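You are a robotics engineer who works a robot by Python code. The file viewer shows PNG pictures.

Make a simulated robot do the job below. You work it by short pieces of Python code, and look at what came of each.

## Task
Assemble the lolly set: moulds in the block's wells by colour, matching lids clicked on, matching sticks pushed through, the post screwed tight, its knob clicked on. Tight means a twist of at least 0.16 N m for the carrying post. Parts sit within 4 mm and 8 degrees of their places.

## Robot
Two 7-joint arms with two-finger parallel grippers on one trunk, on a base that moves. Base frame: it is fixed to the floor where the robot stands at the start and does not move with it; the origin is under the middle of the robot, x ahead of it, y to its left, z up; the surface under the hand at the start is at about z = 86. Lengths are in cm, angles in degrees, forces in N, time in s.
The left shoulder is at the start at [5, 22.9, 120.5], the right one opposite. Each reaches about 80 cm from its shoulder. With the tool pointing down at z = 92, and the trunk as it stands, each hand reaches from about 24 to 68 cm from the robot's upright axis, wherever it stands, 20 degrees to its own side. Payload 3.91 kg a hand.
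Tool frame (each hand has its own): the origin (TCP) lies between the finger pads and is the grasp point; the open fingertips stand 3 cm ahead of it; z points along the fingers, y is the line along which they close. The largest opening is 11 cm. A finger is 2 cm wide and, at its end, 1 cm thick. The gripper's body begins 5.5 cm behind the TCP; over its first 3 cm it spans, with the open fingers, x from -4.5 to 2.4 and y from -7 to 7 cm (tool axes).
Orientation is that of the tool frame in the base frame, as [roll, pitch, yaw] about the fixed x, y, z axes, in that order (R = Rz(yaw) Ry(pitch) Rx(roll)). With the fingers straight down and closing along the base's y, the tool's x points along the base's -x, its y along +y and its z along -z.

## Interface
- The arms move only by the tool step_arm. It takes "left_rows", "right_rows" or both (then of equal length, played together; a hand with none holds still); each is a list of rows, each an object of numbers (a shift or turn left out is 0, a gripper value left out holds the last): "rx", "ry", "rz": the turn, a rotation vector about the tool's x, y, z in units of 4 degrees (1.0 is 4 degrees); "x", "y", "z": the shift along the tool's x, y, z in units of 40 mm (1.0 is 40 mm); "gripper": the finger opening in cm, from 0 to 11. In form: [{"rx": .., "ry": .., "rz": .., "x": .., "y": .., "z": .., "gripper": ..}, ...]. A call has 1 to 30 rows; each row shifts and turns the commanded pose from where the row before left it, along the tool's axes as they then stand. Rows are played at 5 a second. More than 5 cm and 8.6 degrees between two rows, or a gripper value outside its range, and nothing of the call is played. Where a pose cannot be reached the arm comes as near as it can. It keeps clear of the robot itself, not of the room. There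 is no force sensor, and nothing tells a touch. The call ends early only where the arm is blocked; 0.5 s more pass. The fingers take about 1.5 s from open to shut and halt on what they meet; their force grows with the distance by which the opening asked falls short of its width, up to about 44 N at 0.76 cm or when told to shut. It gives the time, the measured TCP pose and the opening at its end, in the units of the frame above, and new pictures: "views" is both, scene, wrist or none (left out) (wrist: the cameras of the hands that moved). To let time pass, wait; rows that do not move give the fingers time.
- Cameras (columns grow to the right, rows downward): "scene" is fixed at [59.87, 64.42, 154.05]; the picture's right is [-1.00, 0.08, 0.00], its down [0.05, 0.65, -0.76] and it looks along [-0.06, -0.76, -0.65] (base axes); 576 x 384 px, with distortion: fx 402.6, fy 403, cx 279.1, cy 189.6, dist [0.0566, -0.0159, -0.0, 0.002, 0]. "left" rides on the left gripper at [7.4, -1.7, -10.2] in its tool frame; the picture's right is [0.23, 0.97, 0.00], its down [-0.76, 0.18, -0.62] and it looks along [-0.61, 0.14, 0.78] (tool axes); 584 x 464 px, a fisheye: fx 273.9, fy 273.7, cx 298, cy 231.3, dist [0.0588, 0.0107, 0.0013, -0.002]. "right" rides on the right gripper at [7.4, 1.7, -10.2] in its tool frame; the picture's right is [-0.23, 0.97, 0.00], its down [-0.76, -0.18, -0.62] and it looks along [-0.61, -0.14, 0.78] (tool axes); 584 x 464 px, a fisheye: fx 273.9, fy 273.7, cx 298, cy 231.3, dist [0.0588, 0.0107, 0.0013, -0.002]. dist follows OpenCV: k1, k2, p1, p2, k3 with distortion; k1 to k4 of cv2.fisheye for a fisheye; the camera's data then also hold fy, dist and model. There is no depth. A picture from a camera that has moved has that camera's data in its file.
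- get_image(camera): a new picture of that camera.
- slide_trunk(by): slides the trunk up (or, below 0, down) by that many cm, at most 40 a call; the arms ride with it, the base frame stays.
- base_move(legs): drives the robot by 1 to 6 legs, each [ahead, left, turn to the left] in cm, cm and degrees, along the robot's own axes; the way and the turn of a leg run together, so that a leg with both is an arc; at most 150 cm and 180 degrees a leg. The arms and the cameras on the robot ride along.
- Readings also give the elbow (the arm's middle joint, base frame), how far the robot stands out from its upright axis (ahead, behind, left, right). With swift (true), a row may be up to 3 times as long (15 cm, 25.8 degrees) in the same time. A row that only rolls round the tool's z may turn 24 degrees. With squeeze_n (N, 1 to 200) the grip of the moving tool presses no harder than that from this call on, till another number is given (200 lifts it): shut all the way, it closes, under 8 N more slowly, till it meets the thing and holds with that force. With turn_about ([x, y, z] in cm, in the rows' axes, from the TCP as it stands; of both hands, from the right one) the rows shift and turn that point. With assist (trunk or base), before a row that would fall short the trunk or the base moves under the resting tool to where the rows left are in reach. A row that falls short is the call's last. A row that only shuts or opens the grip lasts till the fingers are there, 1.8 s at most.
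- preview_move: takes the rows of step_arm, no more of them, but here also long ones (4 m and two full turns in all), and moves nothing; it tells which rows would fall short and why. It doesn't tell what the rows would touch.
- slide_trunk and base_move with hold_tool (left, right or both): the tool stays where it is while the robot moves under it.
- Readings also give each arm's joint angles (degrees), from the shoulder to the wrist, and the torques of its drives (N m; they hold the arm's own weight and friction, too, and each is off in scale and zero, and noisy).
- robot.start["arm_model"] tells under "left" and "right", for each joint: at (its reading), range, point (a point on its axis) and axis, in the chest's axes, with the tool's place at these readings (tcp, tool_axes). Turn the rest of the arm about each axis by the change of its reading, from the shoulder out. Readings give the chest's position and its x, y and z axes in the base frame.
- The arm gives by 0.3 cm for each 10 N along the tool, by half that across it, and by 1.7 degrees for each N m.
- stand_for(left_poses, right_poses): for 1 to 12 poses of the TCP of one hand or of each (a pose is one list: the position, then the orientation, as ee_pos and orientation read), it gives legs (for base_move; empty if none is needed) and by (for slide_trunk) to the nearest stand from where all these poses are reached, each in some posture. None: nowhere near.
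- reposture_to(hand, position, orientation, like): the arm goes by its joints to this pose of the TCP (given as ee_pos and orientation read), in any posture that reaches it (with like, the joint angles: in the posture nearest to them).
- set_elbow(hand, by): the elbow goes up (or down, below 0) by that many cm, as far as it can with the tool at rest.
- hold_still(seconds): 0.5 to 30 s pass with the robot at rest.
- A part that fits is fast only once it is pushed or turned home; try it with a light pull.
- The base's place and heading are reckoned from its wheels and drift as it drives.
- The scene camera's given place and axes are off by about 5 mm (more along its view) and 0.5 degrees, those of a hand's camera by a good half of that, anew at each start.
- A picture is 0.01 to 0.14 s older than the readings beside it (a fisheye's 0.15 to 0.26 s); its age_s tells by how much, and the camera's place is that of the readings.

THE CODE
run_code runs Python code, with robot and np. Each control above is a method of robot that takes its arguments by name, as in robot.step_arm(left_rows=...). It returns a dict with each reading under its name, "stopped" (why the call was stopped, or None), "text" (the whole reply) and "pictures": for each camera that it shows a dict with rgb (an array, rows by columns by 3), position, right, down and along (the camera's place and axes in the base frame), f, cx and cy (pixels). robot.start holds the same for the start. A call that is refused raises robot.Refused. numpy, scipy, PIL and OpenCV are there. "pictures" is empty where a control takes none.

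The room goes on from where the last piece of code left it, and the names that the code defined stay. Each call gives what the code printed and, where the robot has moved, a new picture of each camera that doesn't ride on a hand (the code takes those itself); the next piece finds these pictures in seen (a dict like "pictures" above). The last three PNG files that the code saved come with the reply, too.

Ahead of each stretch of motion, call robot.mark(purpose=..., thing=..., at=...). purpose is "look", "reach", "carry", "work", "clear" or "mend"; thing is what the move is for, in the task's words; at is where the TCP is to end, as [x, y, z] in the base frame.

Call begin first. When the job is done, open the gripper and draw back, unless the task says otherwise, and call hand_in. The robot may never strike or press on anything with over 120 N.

Request:
begin()

```text
The code runs in /workdir/runs/start0.
time_s: 0.0
left_ee_pos: [38.38, 16.24, 120.68]
left_orientation: [180.0, -0.1, -179.8]
left_width: 11.01
left_joint angles: [111.6, 42.5, -79.7, 108.1, -66.1, 107.8, -109.1]
left_joint torques: [11.09, -1.2, 5.32, -2.09, 0.06, 0.0, -0.03]
left_elbow: [27.2, 42.62, 129.7]
right_ee_pos: [37.41, -18.14, 111.93]
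right_orientation: [-179.9, 0.0, 180.0]
right_width: 11.0
right_joint angles: [82.5, 45.6, -60.1, 119.0, -82.5, 113.9, -106.4]
right_joint torques: [10.07, 0.48, 6.18, -1.09, 0.03, 0.12, -0.07]
right_elbow: [28.22, -43.77, 118.4]
trunk travel left (down, up): [-42.5, 7.8]
robot x, y, heading: [0.1, -0.48, -0.0]
stands out: [42.9, 29.5, 48.8, 50.8]
chest position: [0.01, 0.08, 120.5]
chest axes: [[1.0, 0.0, 0.0], [0.0, 1.0, 0.0], [0.0, 0.0, 1.0]]
at 0 s; pictures: scene
```

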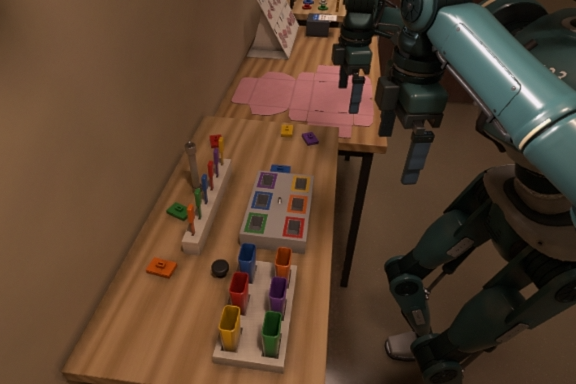

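```python
import numpy as np, cv2
from PIL import Image
print(robot.start.keys())
for k,v in robot.start.items():
    if k not in('pictures','text'): print(k,v)
pics={}
for c in ['scene','left','right']:
    r=robot.get_image(camera=c)
    p=r['pictures'][c]; pics[c]=p
    print(c,{k:v for k,v in p.items() if k!='rgb'})
    im=Image.fromarray(p['rgb']); im=im.resize((im.width*2,im.height*2),Image.LANCZOS); im.save(f'{c}.png')
```

```text
dict_keys(['stopped', 'text', 'time_s', 'left_ee_pos', 'left_orientation', 'left_width', 'left_joint angles', 'left_joint torques', 'left_elbow', 'right_ee_pos', 'right_orientation', 'right_width', 'right_joint angles', 'right_joint torques', 'right_elbow', 'trunk travel left (down, up)', 'robot x, y, heading', 'stands out', 'chest position', 'chest axes', 'pictures', 'arm_model'])
stopped None
time_s 0.0
left_ee_pos [38.38, 16.24, 120.68]
left_orientation [180.0, -0.1, -179.8]
left_width 11.01
left_joint angles [111.6, 42.5, -79.7, 108.1, -66.1, 107.8, -109.1]
left_joint torques [11.09, -1.2, 5.32, -2.09, 0.06, 0.0, -0.03]
left_elbow [27.2, 42.62, 129.7]
right_ee_pos [37.41, -18.14, 111.93]
right_orientation [-179.9, 0.0, 180.0]
right_width 11.0
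right_joint angles [82.5, 45.6, -60.1, 119.0, -82.5, 113.9, -106.4]
right_joint torques [10.07, 0.48, 6.18, -1.09, 0.03, 0.12, -0.07]
right_elbow [28.22, -43.77, 118.4]
trunk travel left (down, up) [-42.5, 7.8]
robot x, y, heading [0.1, -0.48, -0.0]
stands out [42.9, 29.5, 48.8, 50.8]
chest position [0.01, 0.08, 120.5]
chest axes [[1.0, 0.0, 0.0], [0.0, 1.0, 0.0], [0.0, 0.0, 1.0]]
arm_model {'left': {'at': [111.56, 42.55, -79.67, 108.12, -66.12, 107.82, -109.1], 'range': [[-66.0, 170.0], [-23.0, 147.0], [-147.0, 147.0], [2.0, 144.0], [-164.0, 164.0], [-115.0, 115.0], [-172.0, 172.0]], 'point': [[5.0, 16.46, 0.0], [5.0, 22.9, 0.0], [11.37, 29.19, 2.52], [27.35, 42.41, 9.22], [31.99, 34.61, 12.93], [38.36, 16.27, 19.18], [38.36, 16.27, 13.68]], 'axis': [[0.0, -1.0, 0.0], [-0.3675, 0.0, 0.93], [-0.6852, -0.6762, -0.2708], [0.4743, -0.1321, -0.8704], [-0.3122, 0.8992, -0.3066], [0.9447, 0.328, -0.0001], [-0.0002, 0.0006, 1.0]], 'slides': [False, False, False, False, False, False, False], 'tcp': [38.36, 16.26, 0.18], 'tool_axes': [[-1.0, -0.0009, -0.0002], [-0.0009, 1.0, -0.0006], [0.0002, -0.0006, -1.0]]}, 'right': {'at': [82.47, 45.6, -60.1, 119.01, -82.45, 113.93, -106.37], 'range': [[-66.0, 170.0], [-23.0, 147.0], [-147.0, 147.0], [2.0, 144.0], [-164.0, 164.0], [-115.0, 115.0], [-172.0, 172.0]], 'point': [[5.0, -16.46, 0.0], [5.0, -22.9, 0.0], [11.45, -29.54, -0.85], [27.86, -43.83, -2.02], [32.21, -36.08, 2.12], [37.46, -18.19, 10.39], [37.46, -18.19, 4.89]], 'axis': [[0.0, -1.0, 0.0], [-0.1311, 0.0, -0.9914], [0.6937, -0.7144, -0.0917], [-0.2394, -0.3488, 0.9061], [0.2577, 0.877, 0.4056], [-0.9594, 0.2819, 0.0], [0.0, 0.0001, -1.0]], 'slides': [False, False, False, False, False, False, False], 'tcp': [37.47, -18.18, -8.61], 'tool_axes': [[-1.0, 0.0001, 0.0], [0.0001, 1.0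, 0.0001], [0.0, 0.0001, -1.0]]}}
scene {'position': array([ 59.87,  64.42, 154.05]), 'right': array([-0.997 ,  0.0775,  0.    ]), 'down': array([ 0.0504,  0.6487, -0.7594]), 'along': array([-0.0588, -0.7571, -0.6506]), 'f': 402.6, 'cx': 279.1, 'cy': 189.6, 'fy': 403.0, 'dist': array([ 0.0566, -0.0159, -0.    ,  0.002 ,  0.    ]), 'model': 'radial', 'age_s': 0.112}
left {'position': array([ 30.92,  14.6 , 131.02]), 'right': array([-0.2273,  0.9738, -0.0012]), 'down': array([0.7619, 0.1786, 0.6227]), 'along': array([ 0.6066,  0.1406, -0.7825]), 'f': 273.9, 'cx': 298.0, 'cy': 231.3, 'fy': 273.7, 'dist': array([ 0.0588,  0.0107,  0.0013, -0.002 ]), 'model': 'fisheye', 'age_s': 0.231}
right {'position': array([ 30.13, -16.51, 122.11]), 'right': array([ 2.269e-01,  9.739e-01, -5.000e-04]), 'down': array([ 0.7619, -0.1772,  0.623 ]), 'along': array([ 0.6067, -0.1417, -0.7823]), 'f': 273.9, 'cx': 298.0, 'cy': 231.3, 'fy': 273.7, 'dist': array([ 0.0588,  0.0107,  0.0013, -0.002 ]), 'model': 'fisheye', 'age_s': 0.218}
at 0 s; pictures: scene.png, left.png, right.png
```

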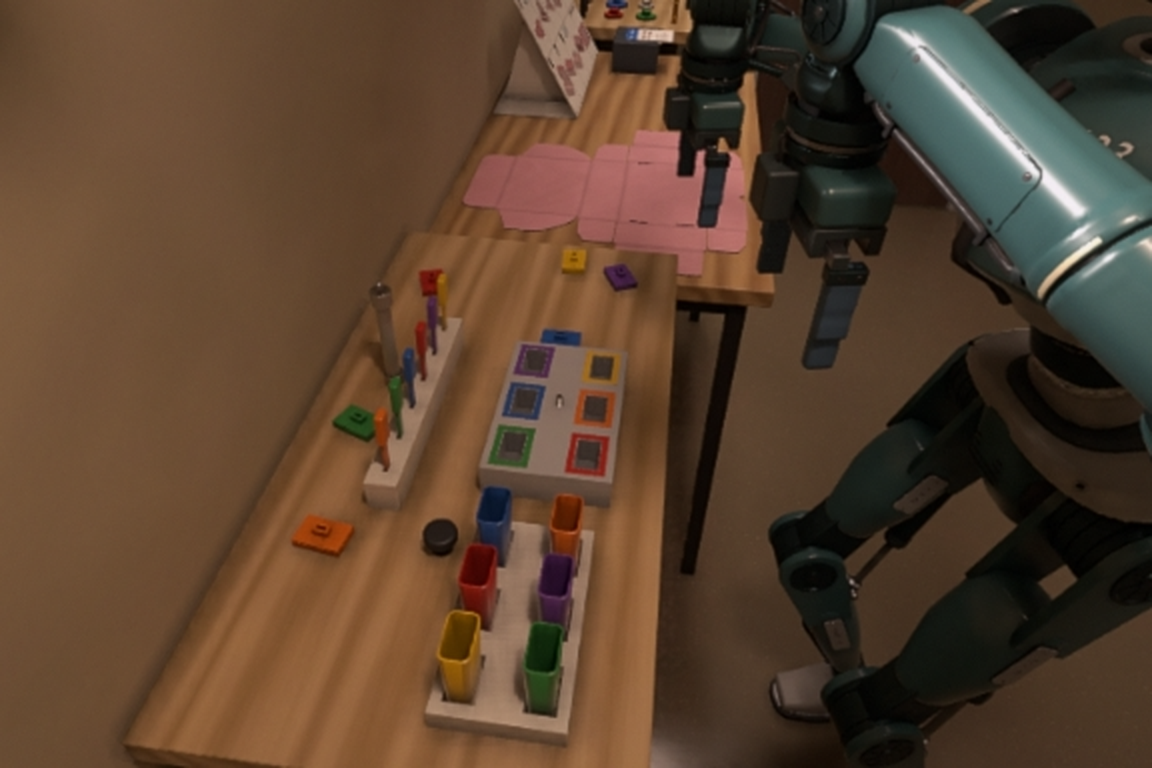

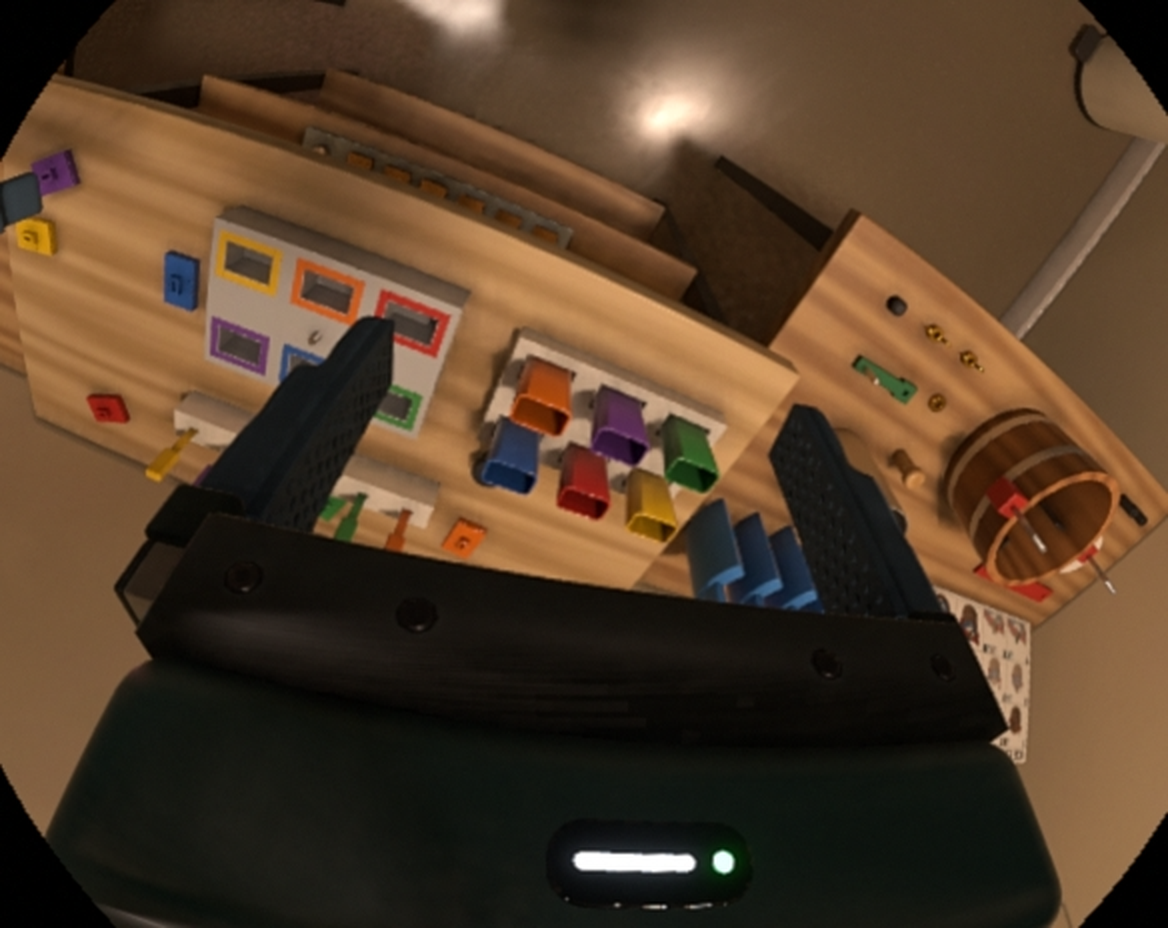

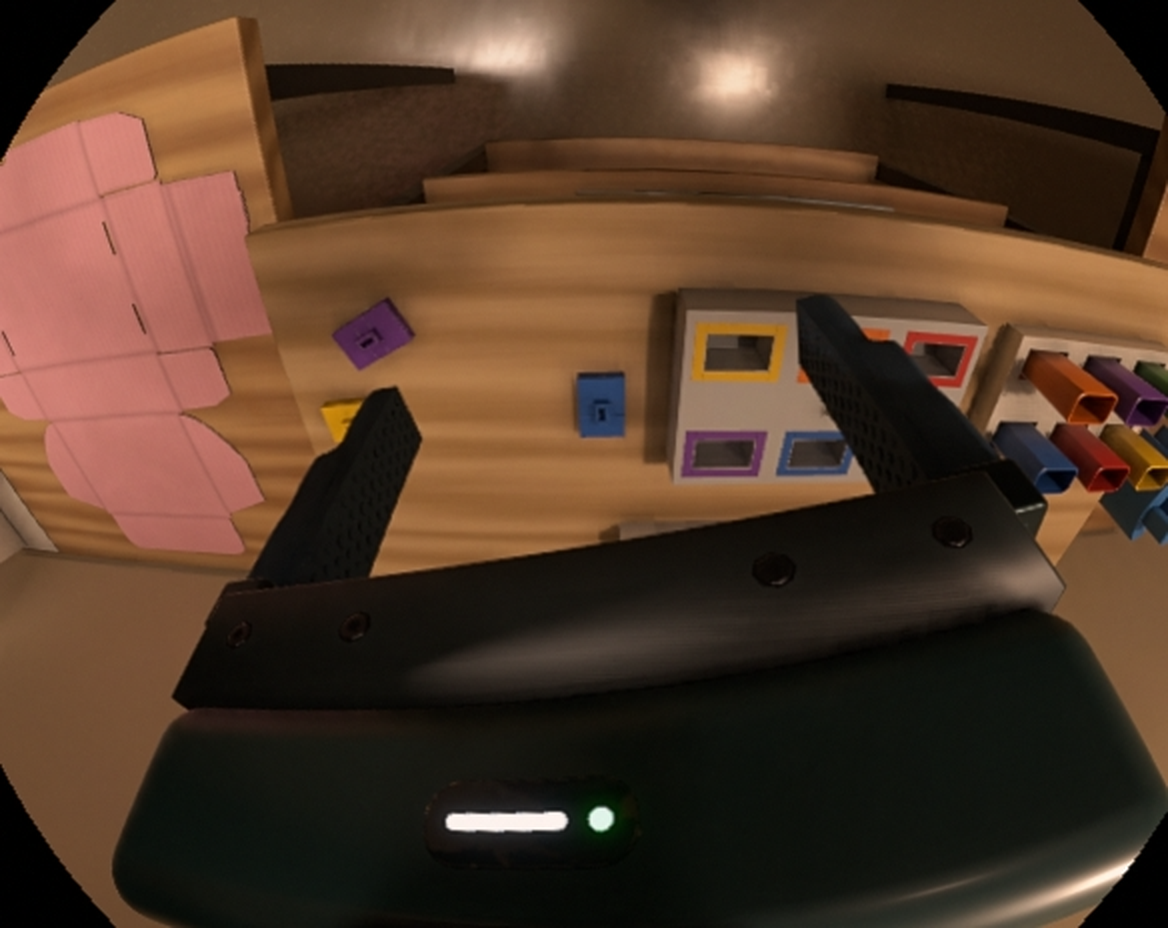

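```python
lib = r'''
import numpy as np, cv2
from PIL import Image, ImageDraw
from scipy.spatial.transform import Rotation as Rot
from scipy.optimize import least_squares
def Rof(o): return Rot.from_euler('xyz',o,degrees=True).as_matrix()
def camR(p):
    R=np.array([p['right'],p['down'],p['along']],float).T
    u,s,vt=np.linalg.svd(R); return u@vt
def Kof(p): return np.array([[p['f'],0,p['cx']],[0,p['fy'],p['cy']],[0,0,1.]])
def proj(p,P):
    P=np.atleast_2d(np.array(P,float)); Q=(P-np.array(p['position']))@camR(p)
    if p['model']=='fisheye':
        r=np.hypot(Q[:,0],Q[:,1]); th=np.arctan2(r,Q[:,2]); k=p['dist']
        td=th*(1+k[0]*th**2+k[1]*th**4+k[2]*th**6+k[3]*th**8)
        s=td/np.maximum(r,1e-9)
        return np.c_[p['cx']+p['f']*Q[:,0]*s,p['cy']+p['fy']*Q[:,1]*s]
    x=Q[:,0]/Q[:,2];y=Q[:,1]/Q[:,2];k1,k2,p1,p2,k3=p['dist'];r2=x*x+y*y
    d=1+k1*r2+k2*r2**2+k3*r2**3
    return np.c_[p['cx']+p['f']*(x*d+2*p1*x*y+p2*(r2+2*x*x)),p['cy']+p['fy']*(y*d+p1*(r2+2*y*y)+2*p2*x*y)]
def ray(p,uv):
    uv=np.atleast_2d(np.array(uv,float))
    if p['model']=='fisheye':
        a=(uv[:,0]-p['cx'])/p['f'];b=(uv[:,1]-p['cy'])/p['fy'];td=np.hypot(a,b);k=p['dist'];th=td.copy()
        for i in range(15):
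            th=th-(th*(1+k[0]*th**2+k[1]*th**4+k[2]*th**6+k[3]*th**8)-td)/(1+3*k[0]*th**2+5*k[1]*th**4+7*k[2]*th**6+9*k[3]*th**8)
        s=np.sin(th)/np.maximum(td,1e-9); d=np.c_[a*s,b*s,np.cos(th)]
    else:
        n=cv2.undistortPoints(uv.reshape(-1,1,2),Kof(p),np.array(p['dist'],float)).reshape(-1,2)
        d=np.c_[n,np.ones(len(n))]; d/=np.linalg.norm(d,axis=1)[:,None]
    return d@camR(p).T
def onz(p,uv,z):
    d=ray(p,uv);o=np.array(p['position']);t=(z-o[2])/d[:,2];return o+d*t[:,None]
def tri(*obs):
    A=np.zeros((3,3));b=np.zeros(3)
    for p,uv in obs:
        d=ray(p,uv)[0];M=np.eye(3)-np.outer(d,d);A+=M;b+=M@np.array(p['position'])
    X=np.linalg.solve(A,b)
    return X,[np.round(proj(p,X)[0]-np.array(uv),1) for p,uv in obs]
def crop(p,box,s,name,pts=None,lines=None,grid=10,gain=1.0):
    x0,y0,x1,y1=[int(v) for v in box]
    a=np.clip(np.array(p['rgb'],float)*gain,0,255).astype(np.uint8)
    im=Image.fromarray(a).crop((x0,y0,x1,y1)).resize(((x1-x0)*s,(y1-y0)*s),Image.BICUBIC)
    d=ImageDraw.Draw(im)
    T=lambda u,v:((u-x0+0.5)*s,(v-y0+0.5)*s)
    if grid:
        for u in range((x0//grid+1)*grid,x1,grid):
            X,_=T(u,0); d.line([(X,0),(X,8)],fill=(255,255,255)); d.text((X-8,9),str(u),fill=(255,255,0))
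        for v in range((y0//grid+1)*grid,y1,grid):
            _,Y=T(0,v); d.line([(0,Y),(8,Y)],fill=(255,255,255)); d.text((10,Y-5),str(v),fill=(255,255,0))
    if pts is not None:
        for u,v in proj(p,pts):
            X,Y=T(u,v); d.line([(X-4,Y),(X+4,Y)],fill=(0,255,255)); d.line([(X,Y-4),(X,Y+4)],fill=(0,255,255))
    if lines is not None:
        for L in lines:
            L=np.array(L,float); Ls=np.concatenate([np.linspace(L[i],L[i+1],5) for i in range(len(L)-1)])
            d.line([T(u,v) for u,v in proj(p,Ls)],fill=(0,255,255))
    if name: im.save(name)
    return im
def ortho(p,z,xr,yr,ppc,name=None,gain=1.0,lines=None,step=1):
    # picture: up = +x, left = +y
    xs=np.arange(xr[1],xr[0],-1/ppc);ys=np.arange(yr[1],yr[0],-1/ppc)
    X,Y=np.meshgrid(xs,ys,indexing='ij')
    uv=proj(p,np.c_[X.ravel(),Y.ravel(),np.full(X.size,z)]).reshape(*X.shape,2).astype(np.float32)
    a=cv2.remap(np.clip(np.array(p['rgb'],np.float32)*gain,0,255),uv[...,0],uv[...,1],cv2.INTER_CUBIC)
    a=np.clip(a,0,255).astype(np.uint8)
    if name is None: return a
    im=Image.fromarray(a);d=ImageDraw.Draw(im)
    T=lambda x,y:((yr[1]-y)*ppc,(xr[1]-x)*ppc)
    for x in range(int(np.ceil(xr[0])),int(xr[1])+1):
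        if x%step: continue
        _,v=T(x,0); d.line([(0,v),(8,v)],fill=(255,255,255)); d.text((10,v-5),str(x),fill=(255,255,0))
    for y in range(int(np.ceil(yr[0])),int(yr[1])+1):
        if y%step: continue
        u,_=T(0,y); d.line([(u,0),(u,8)],fill=(255,255,255)); d.text((u-6,10),str(y),fill=(255,255,0))
    if lines is not None:
        for L in lines: d.line([T(q[0],q[1]) for q in L],fill=(0,255,255))
    if name!='im': im.save(name)
    return im
'''
open('lib.py','w').write(lib); exec(lib)
def snap(c,n=6):
    acc=[]
    for i in range(n):
        p=robot.get_image(camera=c)['pictures'][c]; acc.append(p['rgb'].astype(float))
    p=dict(p); p['rgb']=np.mean(acc,0); p['sd']=np.std(acc,0).mean(); return p
S0=snap('scene');L0=snap('left');R0=snap('right')
print(S0['sd'],L0['sd'],R0['sd'])
crop(S0,(135,115,335,275),6,'a.png',gain=1.4);crop(S0,(190,225,330,380),7,'b.png',gain=1.4);crop(L0,(30,80,250,290),5,'c.png',gain=1.2)
```

```text
0.6621981475679162 3.172189789486858 3.276212031804445
at 0 s; pictures: a.png, b.png, c.png
```

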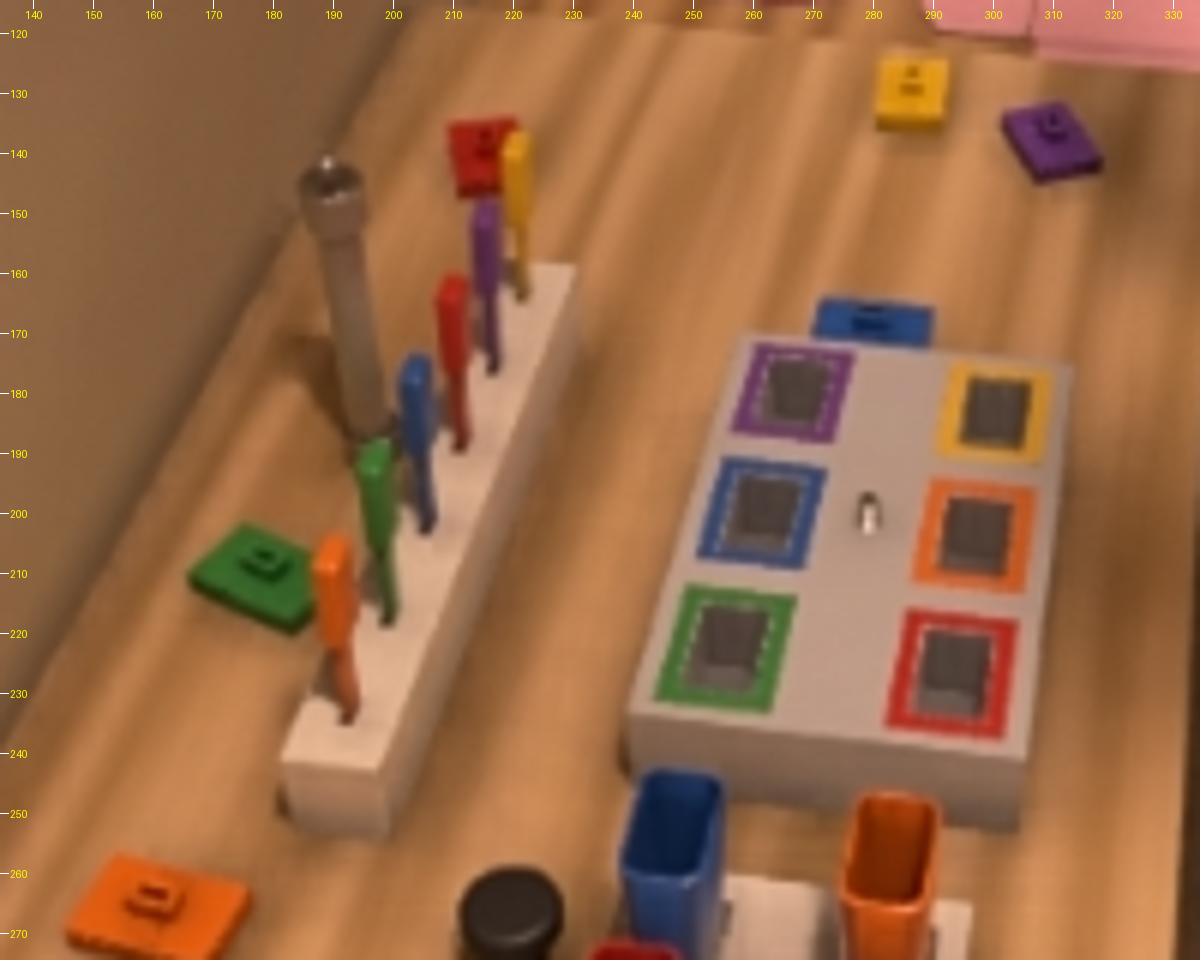

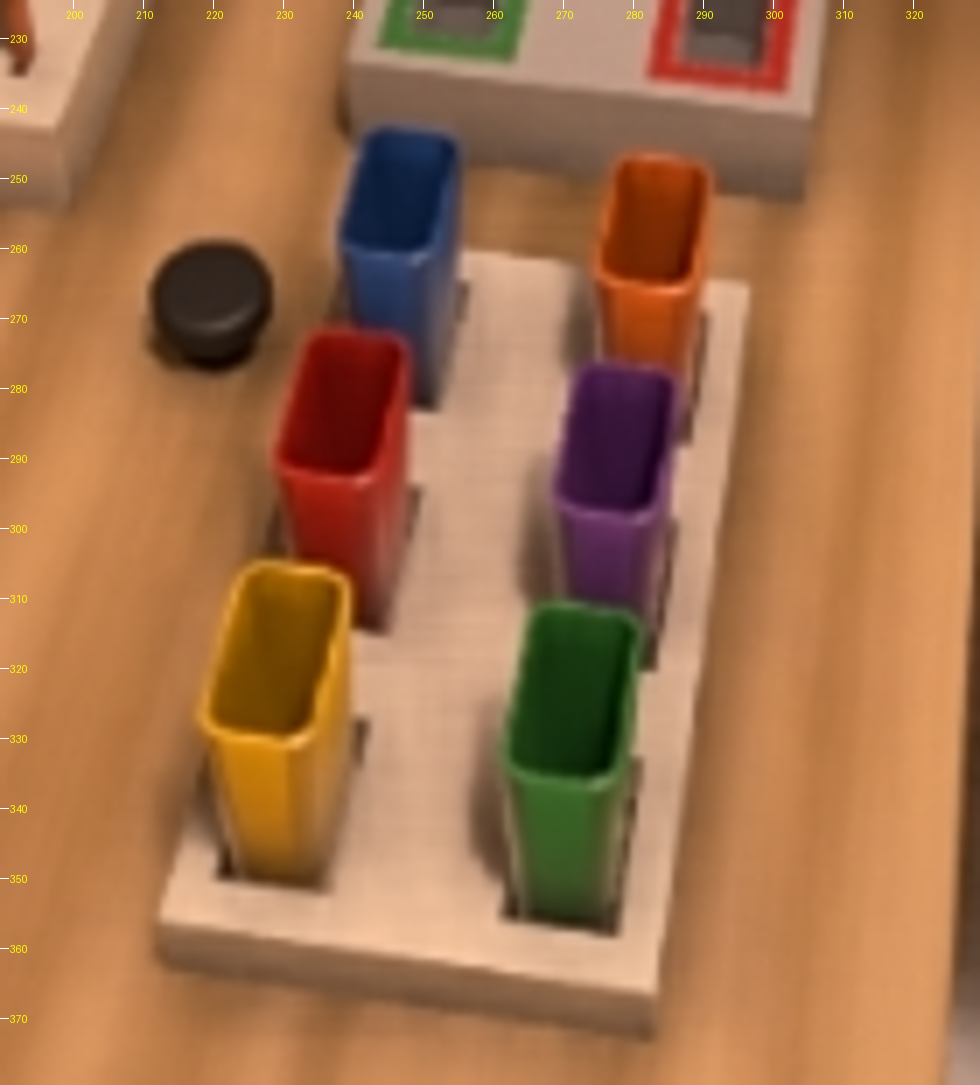

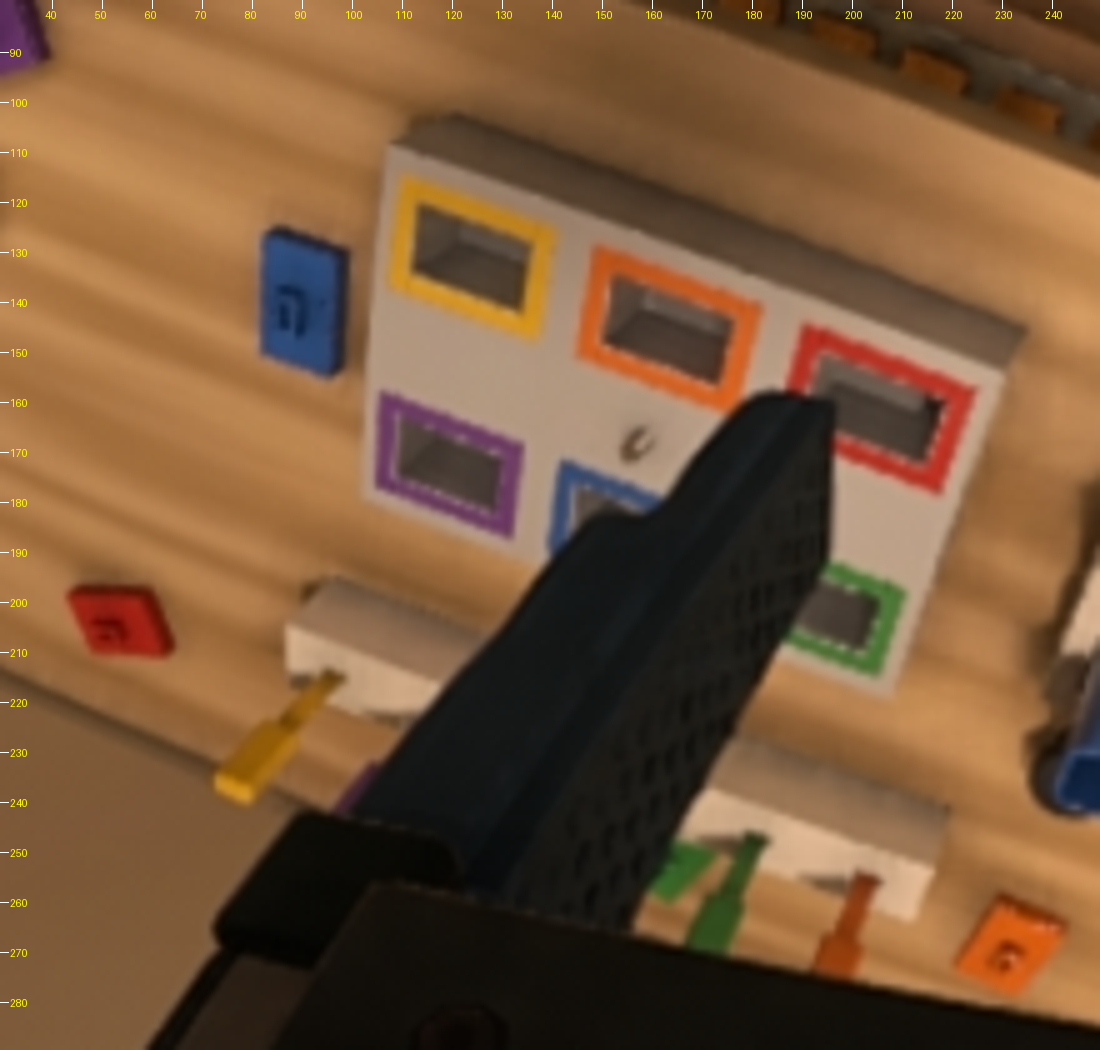

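```python
crop(L0,(225,150,375,285),7,'a.png',gain=1.3);crop(R0,(275,130,505,260),5,'b.png',gain=1.3);crop(R0,(470,150,584,260),9,'c.png',gain=1.4)
```

```text
at 0 s; pictures: a.png, b.png, c.png
```

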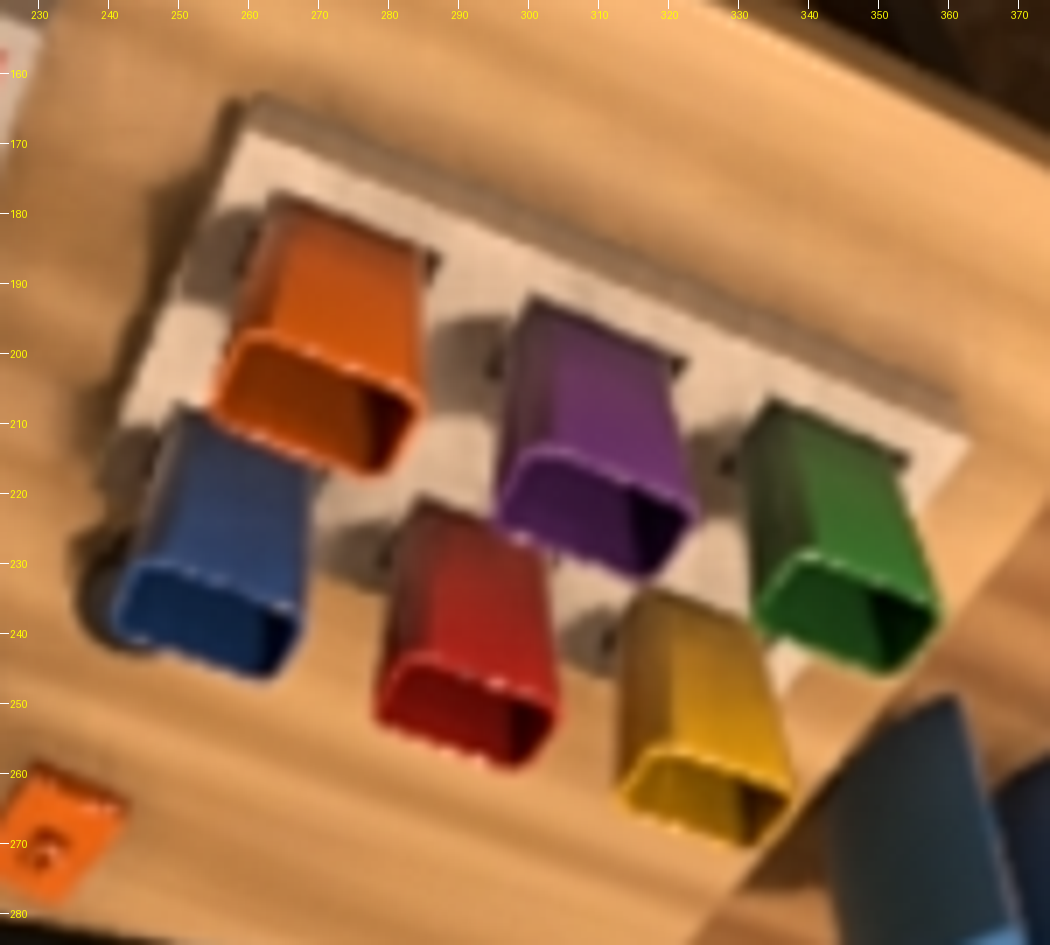

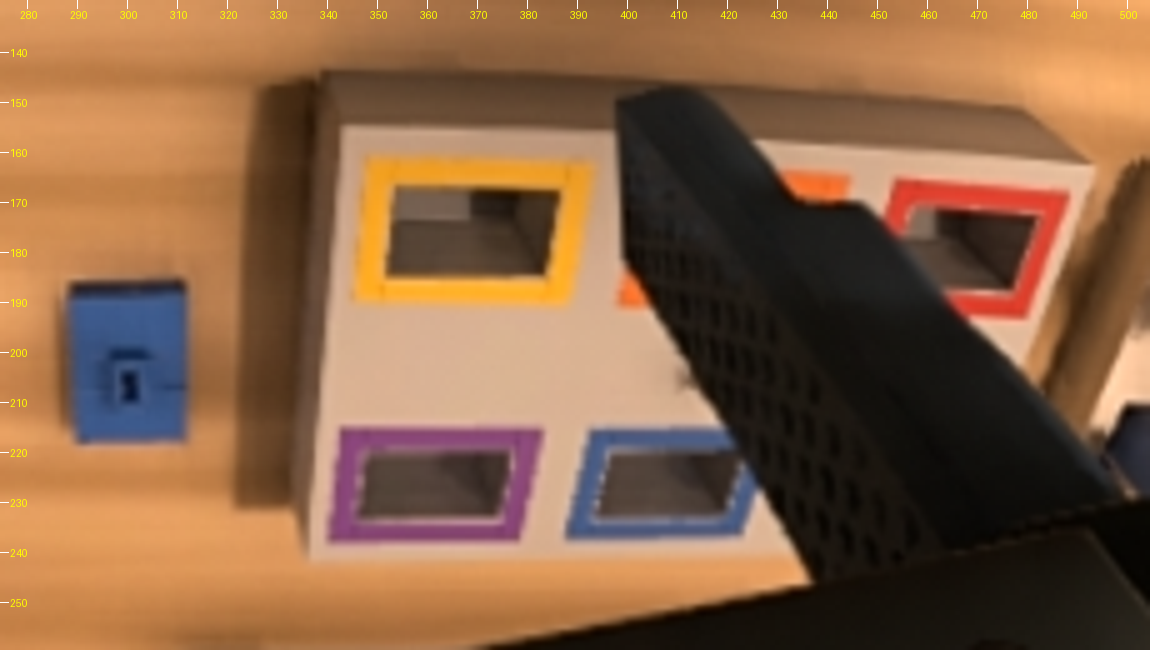

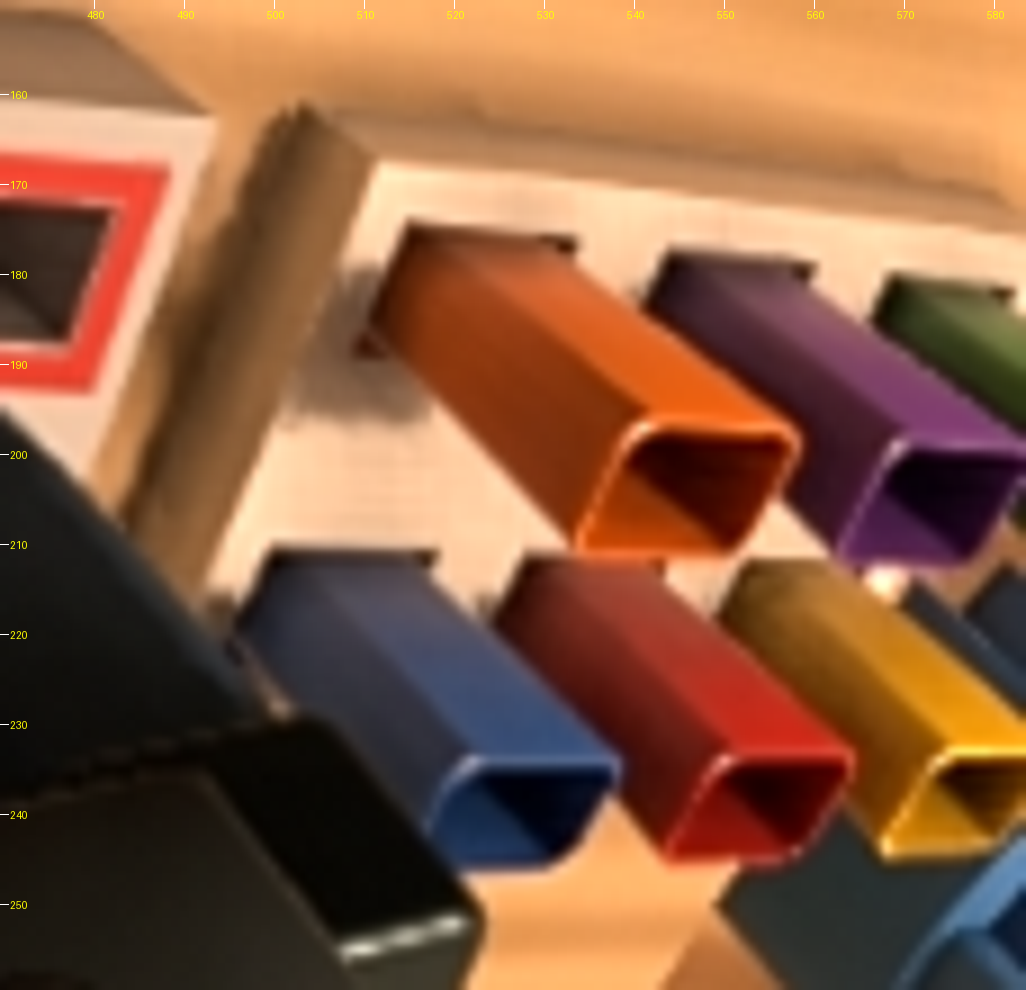

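```python
C={'A':dict(S=(313.2,175.5),L=(107,108.5),R=(342.7,154.7)),
'B':dict(S=(258.5,170),L=(101.8,179),R=(336,241.5)),
'C':dict(S=(305.5,241),L=(230.5,154.5),R=(493.3,162.5)),
'D':dict(S=(239.2,233),L=(208.3,218.8)),
'Abot':dict(L=(119.5,102),R=(338.7,143.3)),
'Cbot':dict(S=(304,253),L=(235,145.3),R=(479,151)),
'y00':dict(S=(309.8,176.5),L=(109.6,114.3),R=(347.7,160.7)),
'y01':dict(S=(307.5,192),L=(141,125.3),R=(393.7,161.7)),
'y10':dict(S=(294.2,175),L=(107.5,137),R=(345,189.7)),
'y11':dict(S=(290.5,190.5),L=(137.5,148),R=(388.7,190.3)),
'p00':dict(S=(277,173),L=(105.8,157.5),R=(342.5,214.8)),
'p01':dict(S=(273.3,188.3),L=(134.6,168),R=(383.3,215.2)),
'p10':dict(S=(260.7,171.3),L=(104.5,177),R=(340,238.2)),
'p11':dict(S=(256.2,186.7),L=(132,187.5),R=(378.3,237.8)),
'r00':dict(S=(304.3,217.5),L=(190.5,144),R=(453.2,165.2)),
'r01':dict(S=(302,237.8),L=(224.8,157),R=(488.5,167.7)),
'r11':dict(S=(281.8,235.5),L=(217.7,178.5),R=(480,193.2)),
'g01':dict(S=(263,233.2),L=(210.8,197.3)),
'g11':dict(S=(243.2,231),L=(205.5,215)),
'trayA':dict(S=(296.5,265.2),L=(259.5,168),R=(511.5,167.3)),
'trayC':dict(S=(283.5,366.5),L=(363.3,212.5)),
'mo':dict(S=(282.8,255.8),L=(269.6,207),R=(545.8,204)),
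'mb':dict(S=(246.5,251.7),L=(254,238.3),R=(527.3,240.2)),
'mr':dict(S=(238.5,282),L=(291,250.8),R=(553.7,239.3)),
'mp':dict(S=(277.5,286.8),L=(309.5,222.8),R=(573.5,205.5)),
'my':dict(S=(229,317.8),L=(325.3,263.5),R=(578,238.7)),
'mg':dict(S=(271.3,323.3),L=(345.4,237)),
'stud':dict(S=(279,197.5),L=(155.7,169)),
'lidb':dict(S=(279.7,167),L=(87.5,142.5),R=(300.2,206.7)),
'lido':dict(S=(160,263.5),L=(231,271.7)),
'lidr':dict(S=(215.5,138),L=(51.5,206)),
'sy_top':dict(S=(220.5,137.5),L=(76.7,236.7)),
'sy_bot':dict(S=(221.5,164),L=(96,215)),
'so_bot':dict(S=(192.3,234.3),L=(203,255)),
'sg_bot':dict(S=(199,218),L=(180.7,247.3)),
}
cams=dict(S=S0,L=L0,R=R0)
for k,v in C.items():
    X,res=tri(*[(cams[c],uv) for c,uv in v.items()]); print(k,X.round(2),res)
```

```text
A [ 44.71 -14.26  90.2 ] [array([1.6, 1. ]), array([-0.2, -0.1]), array([-0.8,  3.6])]
B [ 58.54 -17.22  90.39] [array([1.1, 1.3]), array([-0.2, -0.1]), array([-0.7,  2.8])]
C [49.5   7.67 90.27] [array([1.8, 1.3]), array([-0.6, -0.9]), array([-0.4,  3.6])]
D [63.6   4.53 90.52] [array([1. , 1.3]), array([-1.3,  1.3])]
Abot [ 44.39 -14.1   86.33] [array([ 0.3, -1.2]), array([0.1, 1.6])]
Cbot [49.52  7.58 86.26] [array([2.3, 1.4]), array([-0.7, -0.5]), array([-0.6,  3.8])]
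y00 [ 45.63 -13.76  90.3 ] [array([1.6, 1.1]), array([-0.3, -0.1]), array([-0.8,  3.8])]
y01 [46.94 -7.81 90.34] [array([1.9, 1.3]), array([-0.4, -0. ]), array([-0.9,  3.9])]
y10 [ 49.66 -14.61  90.38] [array([0.9, 1. ]), array([-0.5, -0.6]), array([-0.3,  2.9])]
y11 [51.07 -8.67 90.37] [array([1.5, 1.2]), array([-0.3, -0.1]), array([-0.7,  3.2])]
p00 [ 53.83 -15.58  90.36] [array([1.4, 1.5]), array([-0.5, -0.1]), array([-0.7,  3.3])]
p01 [55.14 -9.65 90.39] [array([1.6, 1.6]), array([-0.6,  0.3]), array([-0.8,  2.9])]
p10 [ 57.98 -16.51  90.44] [array([1.2, 1.5]), array([-0.4, -0. ]), array([-0.7,  2.8])]
p11 [ 59.32 -10.6   90.41] [array([1.3, 1.4]), array([-0.3,  0. ]), array([-0.7,  2.7])]
r00 [48.87  0.89 90.4 ] [array([1.8, 1.5]), array([-1. , -0.5]), array([-0.4,  3.7])]
r01 [50.12  6.83 90.39] [array([1.9, 1.2]), array([-0.6, -0.5]), array([-0.6,  3.3])]
r11 [54.32  5.98 90.46] [array([2. , 1.5]), array([-0.6, -0.2]), array([-0.7,  3.3])]
g01 [58.55  4.91 90.57] [array([0.8, 0.9]), array([-1.,  1.])]
g11 [62.76  4.   90.56] [array([0.9, 1.2]), array([-1.2,  1.1])]
trayA [51.82 12.62 88.63] [array([2.3, 1.4]), array([-0.5, -0.4]), array([-0.7,  3.4])]
trayC [56.54 33.06 88.9 ] [array([1.2, 0.9]), array([-0.9,  0.8])]
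mo [54.94 15.47 95.16] [array([2.3, 1.7]), array([-0.7, -0.4]), array([-0.7,  3.4])]
mb [61.74 14.02 95.29] [array([2.1, 1.5]), array([ 0.1, -0.4]), array([-1. ,  3.3])]
mr [63.26 20.77 95.17] [array([2.3, 1.7]), array([-0.3, -0.2]), array([-0.7,  2.8])]
mp [56.45 22.33 95.2 ] [array([2.5, 1.7]), array([-0.7, -0.5]), array([-0.6,  3.3])]
my [64.78 27.68 95.29] [array([2.5, 1.5]), array([ 0.2, -0.4]), array([-1. ,  2.8])]
mg [58.21 29.09 95.29] [array([1.1, 1. ]), array([-1. ,  0.9])]
stud [54.27 -5.07 91.5 ] [array([0.9, 1.3]), array([-1.6,  1.5])]
lidb [ 52.71 -21.53  87.69] [array([1.2, 1.4]), array([-0.7,  0.2]), array([-0.6,  2.5])]
lido [79.97  9.59 88.11] [array([1.1, 1.7]), array([-1.2,  1.2])]
lidr [ 70.77 -37.13  87.68] [array([0.4, 1.2]), array([-1.2,  0.9])]
sy_top [ 67.74 -20.82  98.25] [array([0.6, 1.8]), array([-1.8,  1.5])]
sy_bot [ 68.34 -21.18  90.1 ] [array([0.3, 0.7]), array([-0.7,  0.6])]
so_bot [73.79  3.55 90.1 ] [array([0.5, 0.8]), array([-0.7,  0.6])]
sg_bot [72.74 -1.4  90.08] [array([0.4, 0.7]), array([-0.6,  0.6])]
at 0 s; pictures: none, as the robot has not moved
```

```python
def corr(p,c):
    q=dict(p);R=camR(p);R2=R@Rot.from_rotvec(np.radians(c[3:6])).as_matrix()
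    q['position']=np.array(p['position'])+R@np.array(c[:3]);q['right'],q['down'],q['along']=R2.T;return q
keys=list(C)
X0=np.array([tri(*[(cams[c],uv) for c,uv in C[k].items()])[0] for k in keys])
def res(x):
    cc={c:corr(cams[c],x[6*i:6*i+6]) for i,c in enumerate('SLR')};X=x[18:].reshape(-1,3);r=[]
    for k,P in zip(keys,X):
        for c,uv in C[k].items(): r+=list((proj(cc[c],P)[0]-uv)/0.4)
    r+=list(x[:6]/[.4,.4,.7,.4,.4,.4])+list(x[6:12]/[.25,.25,.3,.25,.25,.25])+list(x[12:18]/[.25,.25,.3,.25,.25,.25])
    zz=[X[keys.index(k),2] for k in ['A','B','C','D','y00','y01','y10','y11','p00','p01','p10','p11','r00','r01','r11','g01','g11']]
    r+=list((np.array(zz)-np.mean(zz))/0.03)
    return np.array(r)
s=least_squares(res,np.r_[np.zeros(18),X0.ravel()],loss='soft_l1')
print(s.x[:18].reshape(3,6).round(2),np.std(s.fun))
X1=dict(zip(keys,s.x[18:].reshape(-1,3)))
for k in keys: print(k,X1[k].round(2))
S0c,L0c,R0c=[corr(cams[c],s.x[6*i:6*i+6]) for i,c in enumerate('SLR')]
ortho(S0c,86.3,(25,95),(-55,50),11,'a.png',gain=1.3,step=5)
ortho(R0c,86.3,(15,85),(-55,50),11,'b.png',gain=1.1,step=5)
ortho(L0c,86.3,(15,85),(-55,50),11,'c.png',gain=1.1,step=5)
```

```text
[[ 0.02  0.07 -0.15 -0.2   0.37 -0.38]
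 [-0.02 -0.21 -0.14  0.03  0.1   0.01]
 [ 0.07  0.2   0.11  0.09 -0.04  0.25]] 0.5468043369612177
A [ 44.4  -14.05  90.37]
B [ 58.21 -17.05  90.38]
C [49.25  7.79 90.36]
D [63.12  4.74 90.37]
Abot [ 44.3  -14.04  86.49]
Cbot [49.28  7.72 86.24]
y00 [ 45.34 -13.57  90.38]
y01 [46.65 -7.64 90.38]
y10 [ 49.44 -14.48  90.38]
y11 [50.8  -8.54 90.38]
p00 [ 53.5  -15.4   90.38]
p01 [54.85 -9.51 90.38]
p10 [ 57.69 -16.36  90.38]
p11 [ 59.02 -10.47  90.38]
r00 [48.64  1.01 90.37]
r01 [49.91  6.93 90.37]
r11 [54.11  6.07 90.38]
g01 [58.1   5.07 90.38]
g11 [62.29  4.19 90.38]
trayA [51.6  12.74 88.6 ]
trayC [56.11 33.27 88.7 ]
mo [54.75 15.56 95.1 ]
mb [61.55 14.08 95.21]
mr [63.1  20.84 95.08]
mp [56.29 22.42 95.14]
my [64.65 27.78 95.2 ]
mg [57.82 29.26 95.1 ]
stud [53.79 -4.85 91.34]
lidb [ 52.39 -21.3   87.74]
lido [79.52  9.79 87.88]
lidr [ 70.14 -36.52  87.65]
sy_top [ 67.28 -20.5   97.94]
sy_bot [ 67.77 -20.79  90.07]
so_bot [73.3   3.76 89.92]
sg_bot [72.24 -1.17 89.95]
at 0 s; pictures: a.png, b.png, c.png
```

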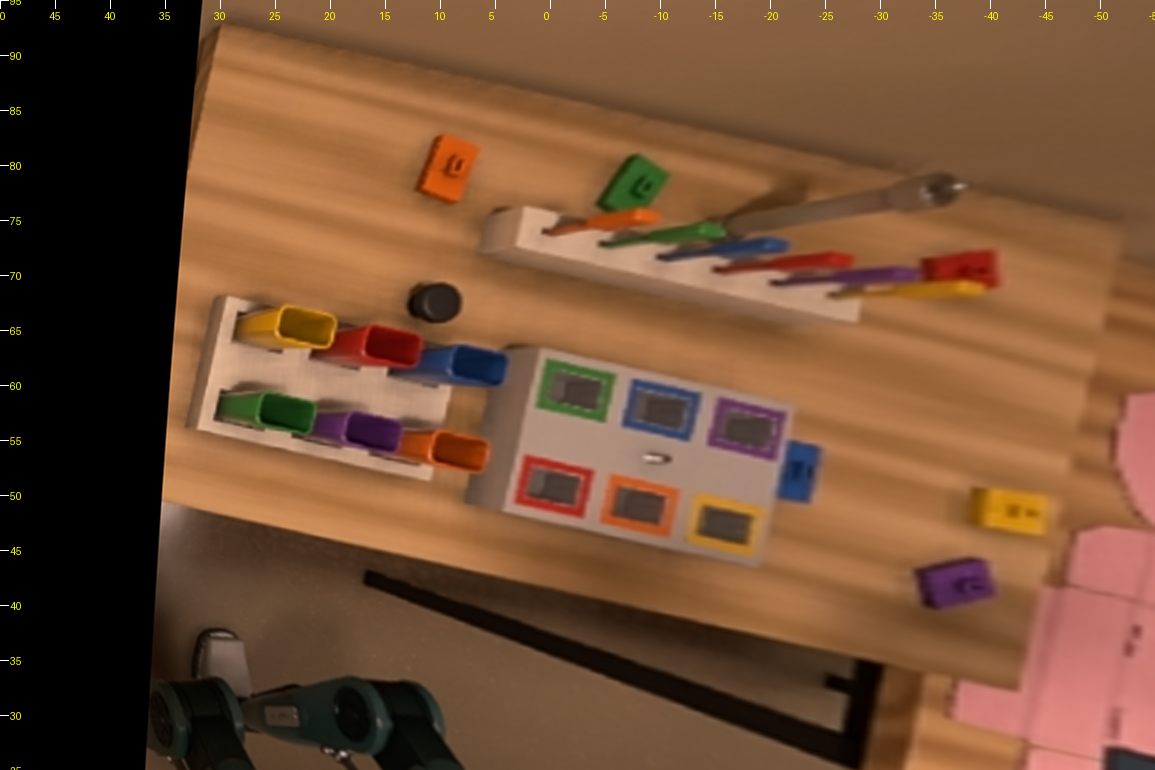

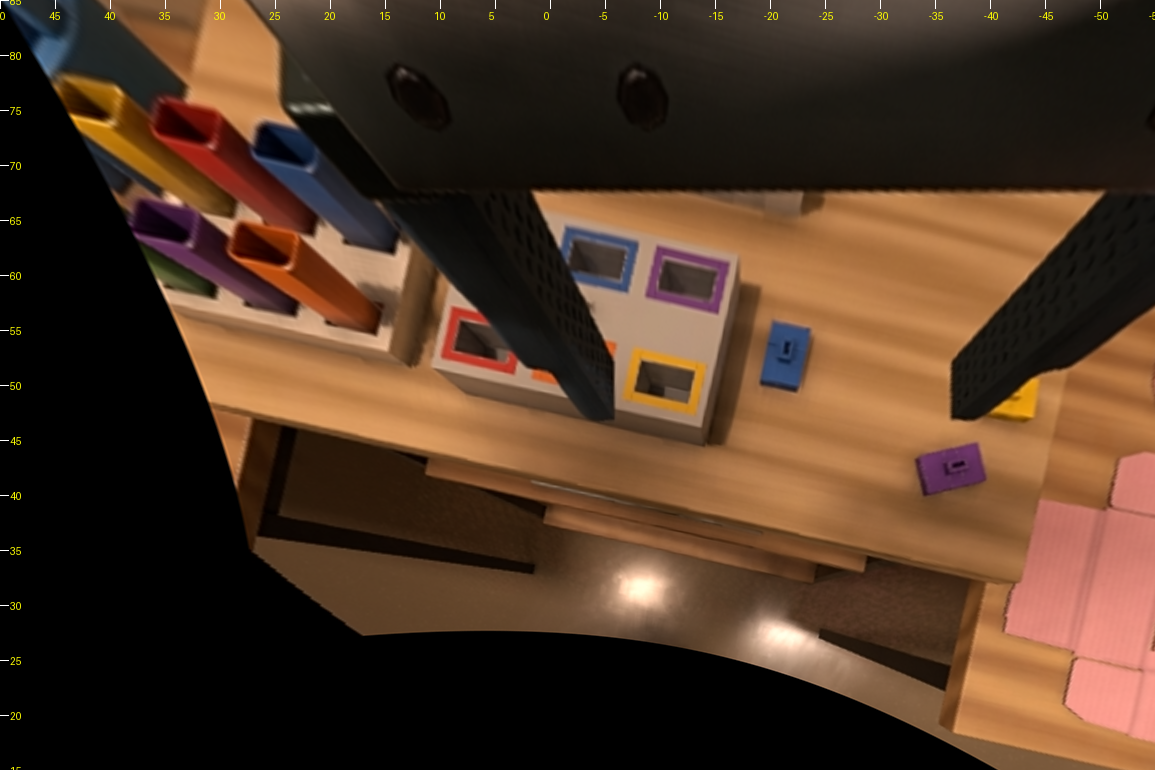

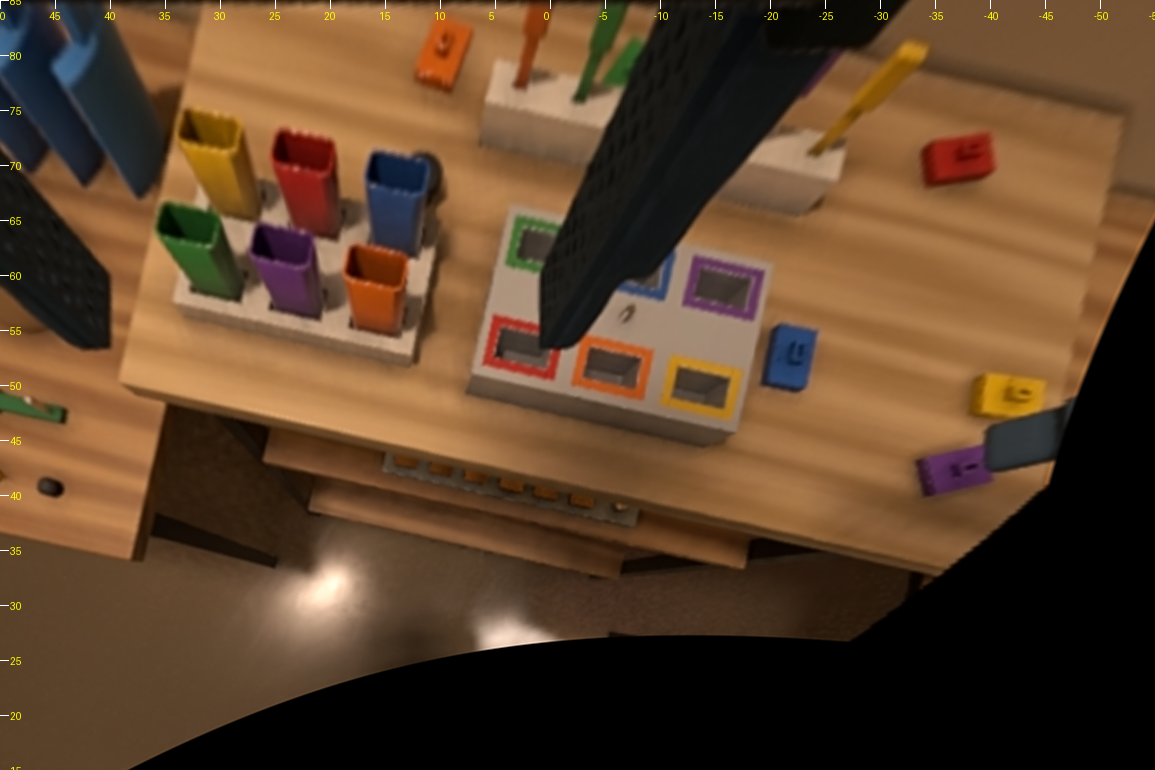

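```python
yawT=np.radians(-12.3); U=np.array([np.cos(yawT),np.sin(yawT),0]);V=np.array([-np.sin(yawT),np.cos(yawT),0])
def uv(X): X=np.atleast_2d(X); return np.c_[X@U,X@V,X[:,2]].round(1)
print('side table R corner',uv(tri((S0c,(387,146.5)),(R0c,(120,8.5)))[0]),tri((S0c,(387,146.5)),(R0c,(120,8.5)))[1])
for n,a,b in [('shelf1 R',(102,38),(212,90)),('shelf2 R',(164,35),(244,71)),('shelf1 L',(348,135),(503,103)),('shelf2 L',(333,103),(439,78))]:
    X,r=tri((L0c,a),(R0c,b)); print(n,uv(X),r)
print('foot tip',onz(S0c,(385,348),3))
for y in(-15,-10,10,15):
    for n,px in [('knee',(385,275)),('knee2',(411,345))]:
        d=ray(S0c,px)[0];o=S0c['position'];print(n,y,(o+d*(y-o[1])/d[1]).round(1))
print('left table corner',uv(onz(L0c,(427,105),75)))
print('post base',onz(S0c,(196.5,187),86.3))
dn=lambda x,y,z,yaw:[x,y,z,180,0,yaw]
Lp=[dn(79.5,9.8,89.4,165),dn(79.5,9.8,96,165),dn(64.6,27.8,104,168),dn(48,-11,104,168),dn(56,-13,97,168)]
Rp=[dn(78,-6,89.4,140),dn(78,-6,104,140),dn(75,-15,108,168),dn(70,-36.5,89.4,190),dn(42,-36,89.4,190),dn(73.3,3.8,106,168),dn(53.8,-4.8,108,168)]
print(robot.stand_for(left_poses=Lp,right_poses=Rp))
print(robot.stand_for(left_poses=Lp))
print(robot.stand_for(right_poses=Rp))
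crop(S0,(340,100,576,384),4,'a.png',gain=2.2,grid=20)
```

```text
side table R corner [[ 24.5 -35.3  80. ]] [array([-0.5, -0. ]), array([-0.2, -1.1])]
shelf1 R [[ 42.5 -29.3  58.1]] [array([-0. ,  0.1]), array([-0. , -0.1])]
shelf2 R [[ 42.5 -28.7  18.8]] [array([ 0. , -0.3]), array([0.1, 0.3])]
shelf1 L [[42.8 43.7 57.5]] [array([ 0., -0.]), array([0., 0.])]
shelf2 L [[42.6 43.9 17.4]] [array([-0.3,  0.7]), array([-0. , -0.8])]
foot tip [[ 10.82599088 -12.34184859   3.        ]]
knee -15 [ 17.7 -15.   46. ]
knee2 -15 [ -1.3 -15.   -1. ]
knee -10 [ 20.4 -10.   52.8]
knee2 -10 [  2.5 -10.    8.7]
knee 10 [31. 10. 80.]
knee2 10 [17.9 10.  47.7]
knee 15 [33.6 15.  86.8]
knee2 15 [21.7 15.  57.4]
left table corner [[24.9 49.7 75. ]]
post base [[ 74.33297668 -16.16022022  86.3       ]]
{'stopped': None, 'text': 'legs: None\nby: None', 'legs': None, 'by': None, 'pictures': {}}
{'stopped': None, 'text': 'legs: [[7.5, 0.0, 0.0], [0.0, 0.0, -60.0]]\nby: -10.0', 'legs': [[7.5, 0.0, 0.0], [0.0, 0.0, -60.0]], 'by': -10.0, 'pictures': {}}
{'stopped': None, 'text': 'legs: [[7.5, -7.5, 0.0], [0.0, 0.0, 60.0]]\nby: 0.0', 'legs': [[7.5, -7.5, 0.0], [0.0, 0.0, 60.0]], 'by': 0.0, 'pictures': {}}
at 0 s; pictures: scene, a.png
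```

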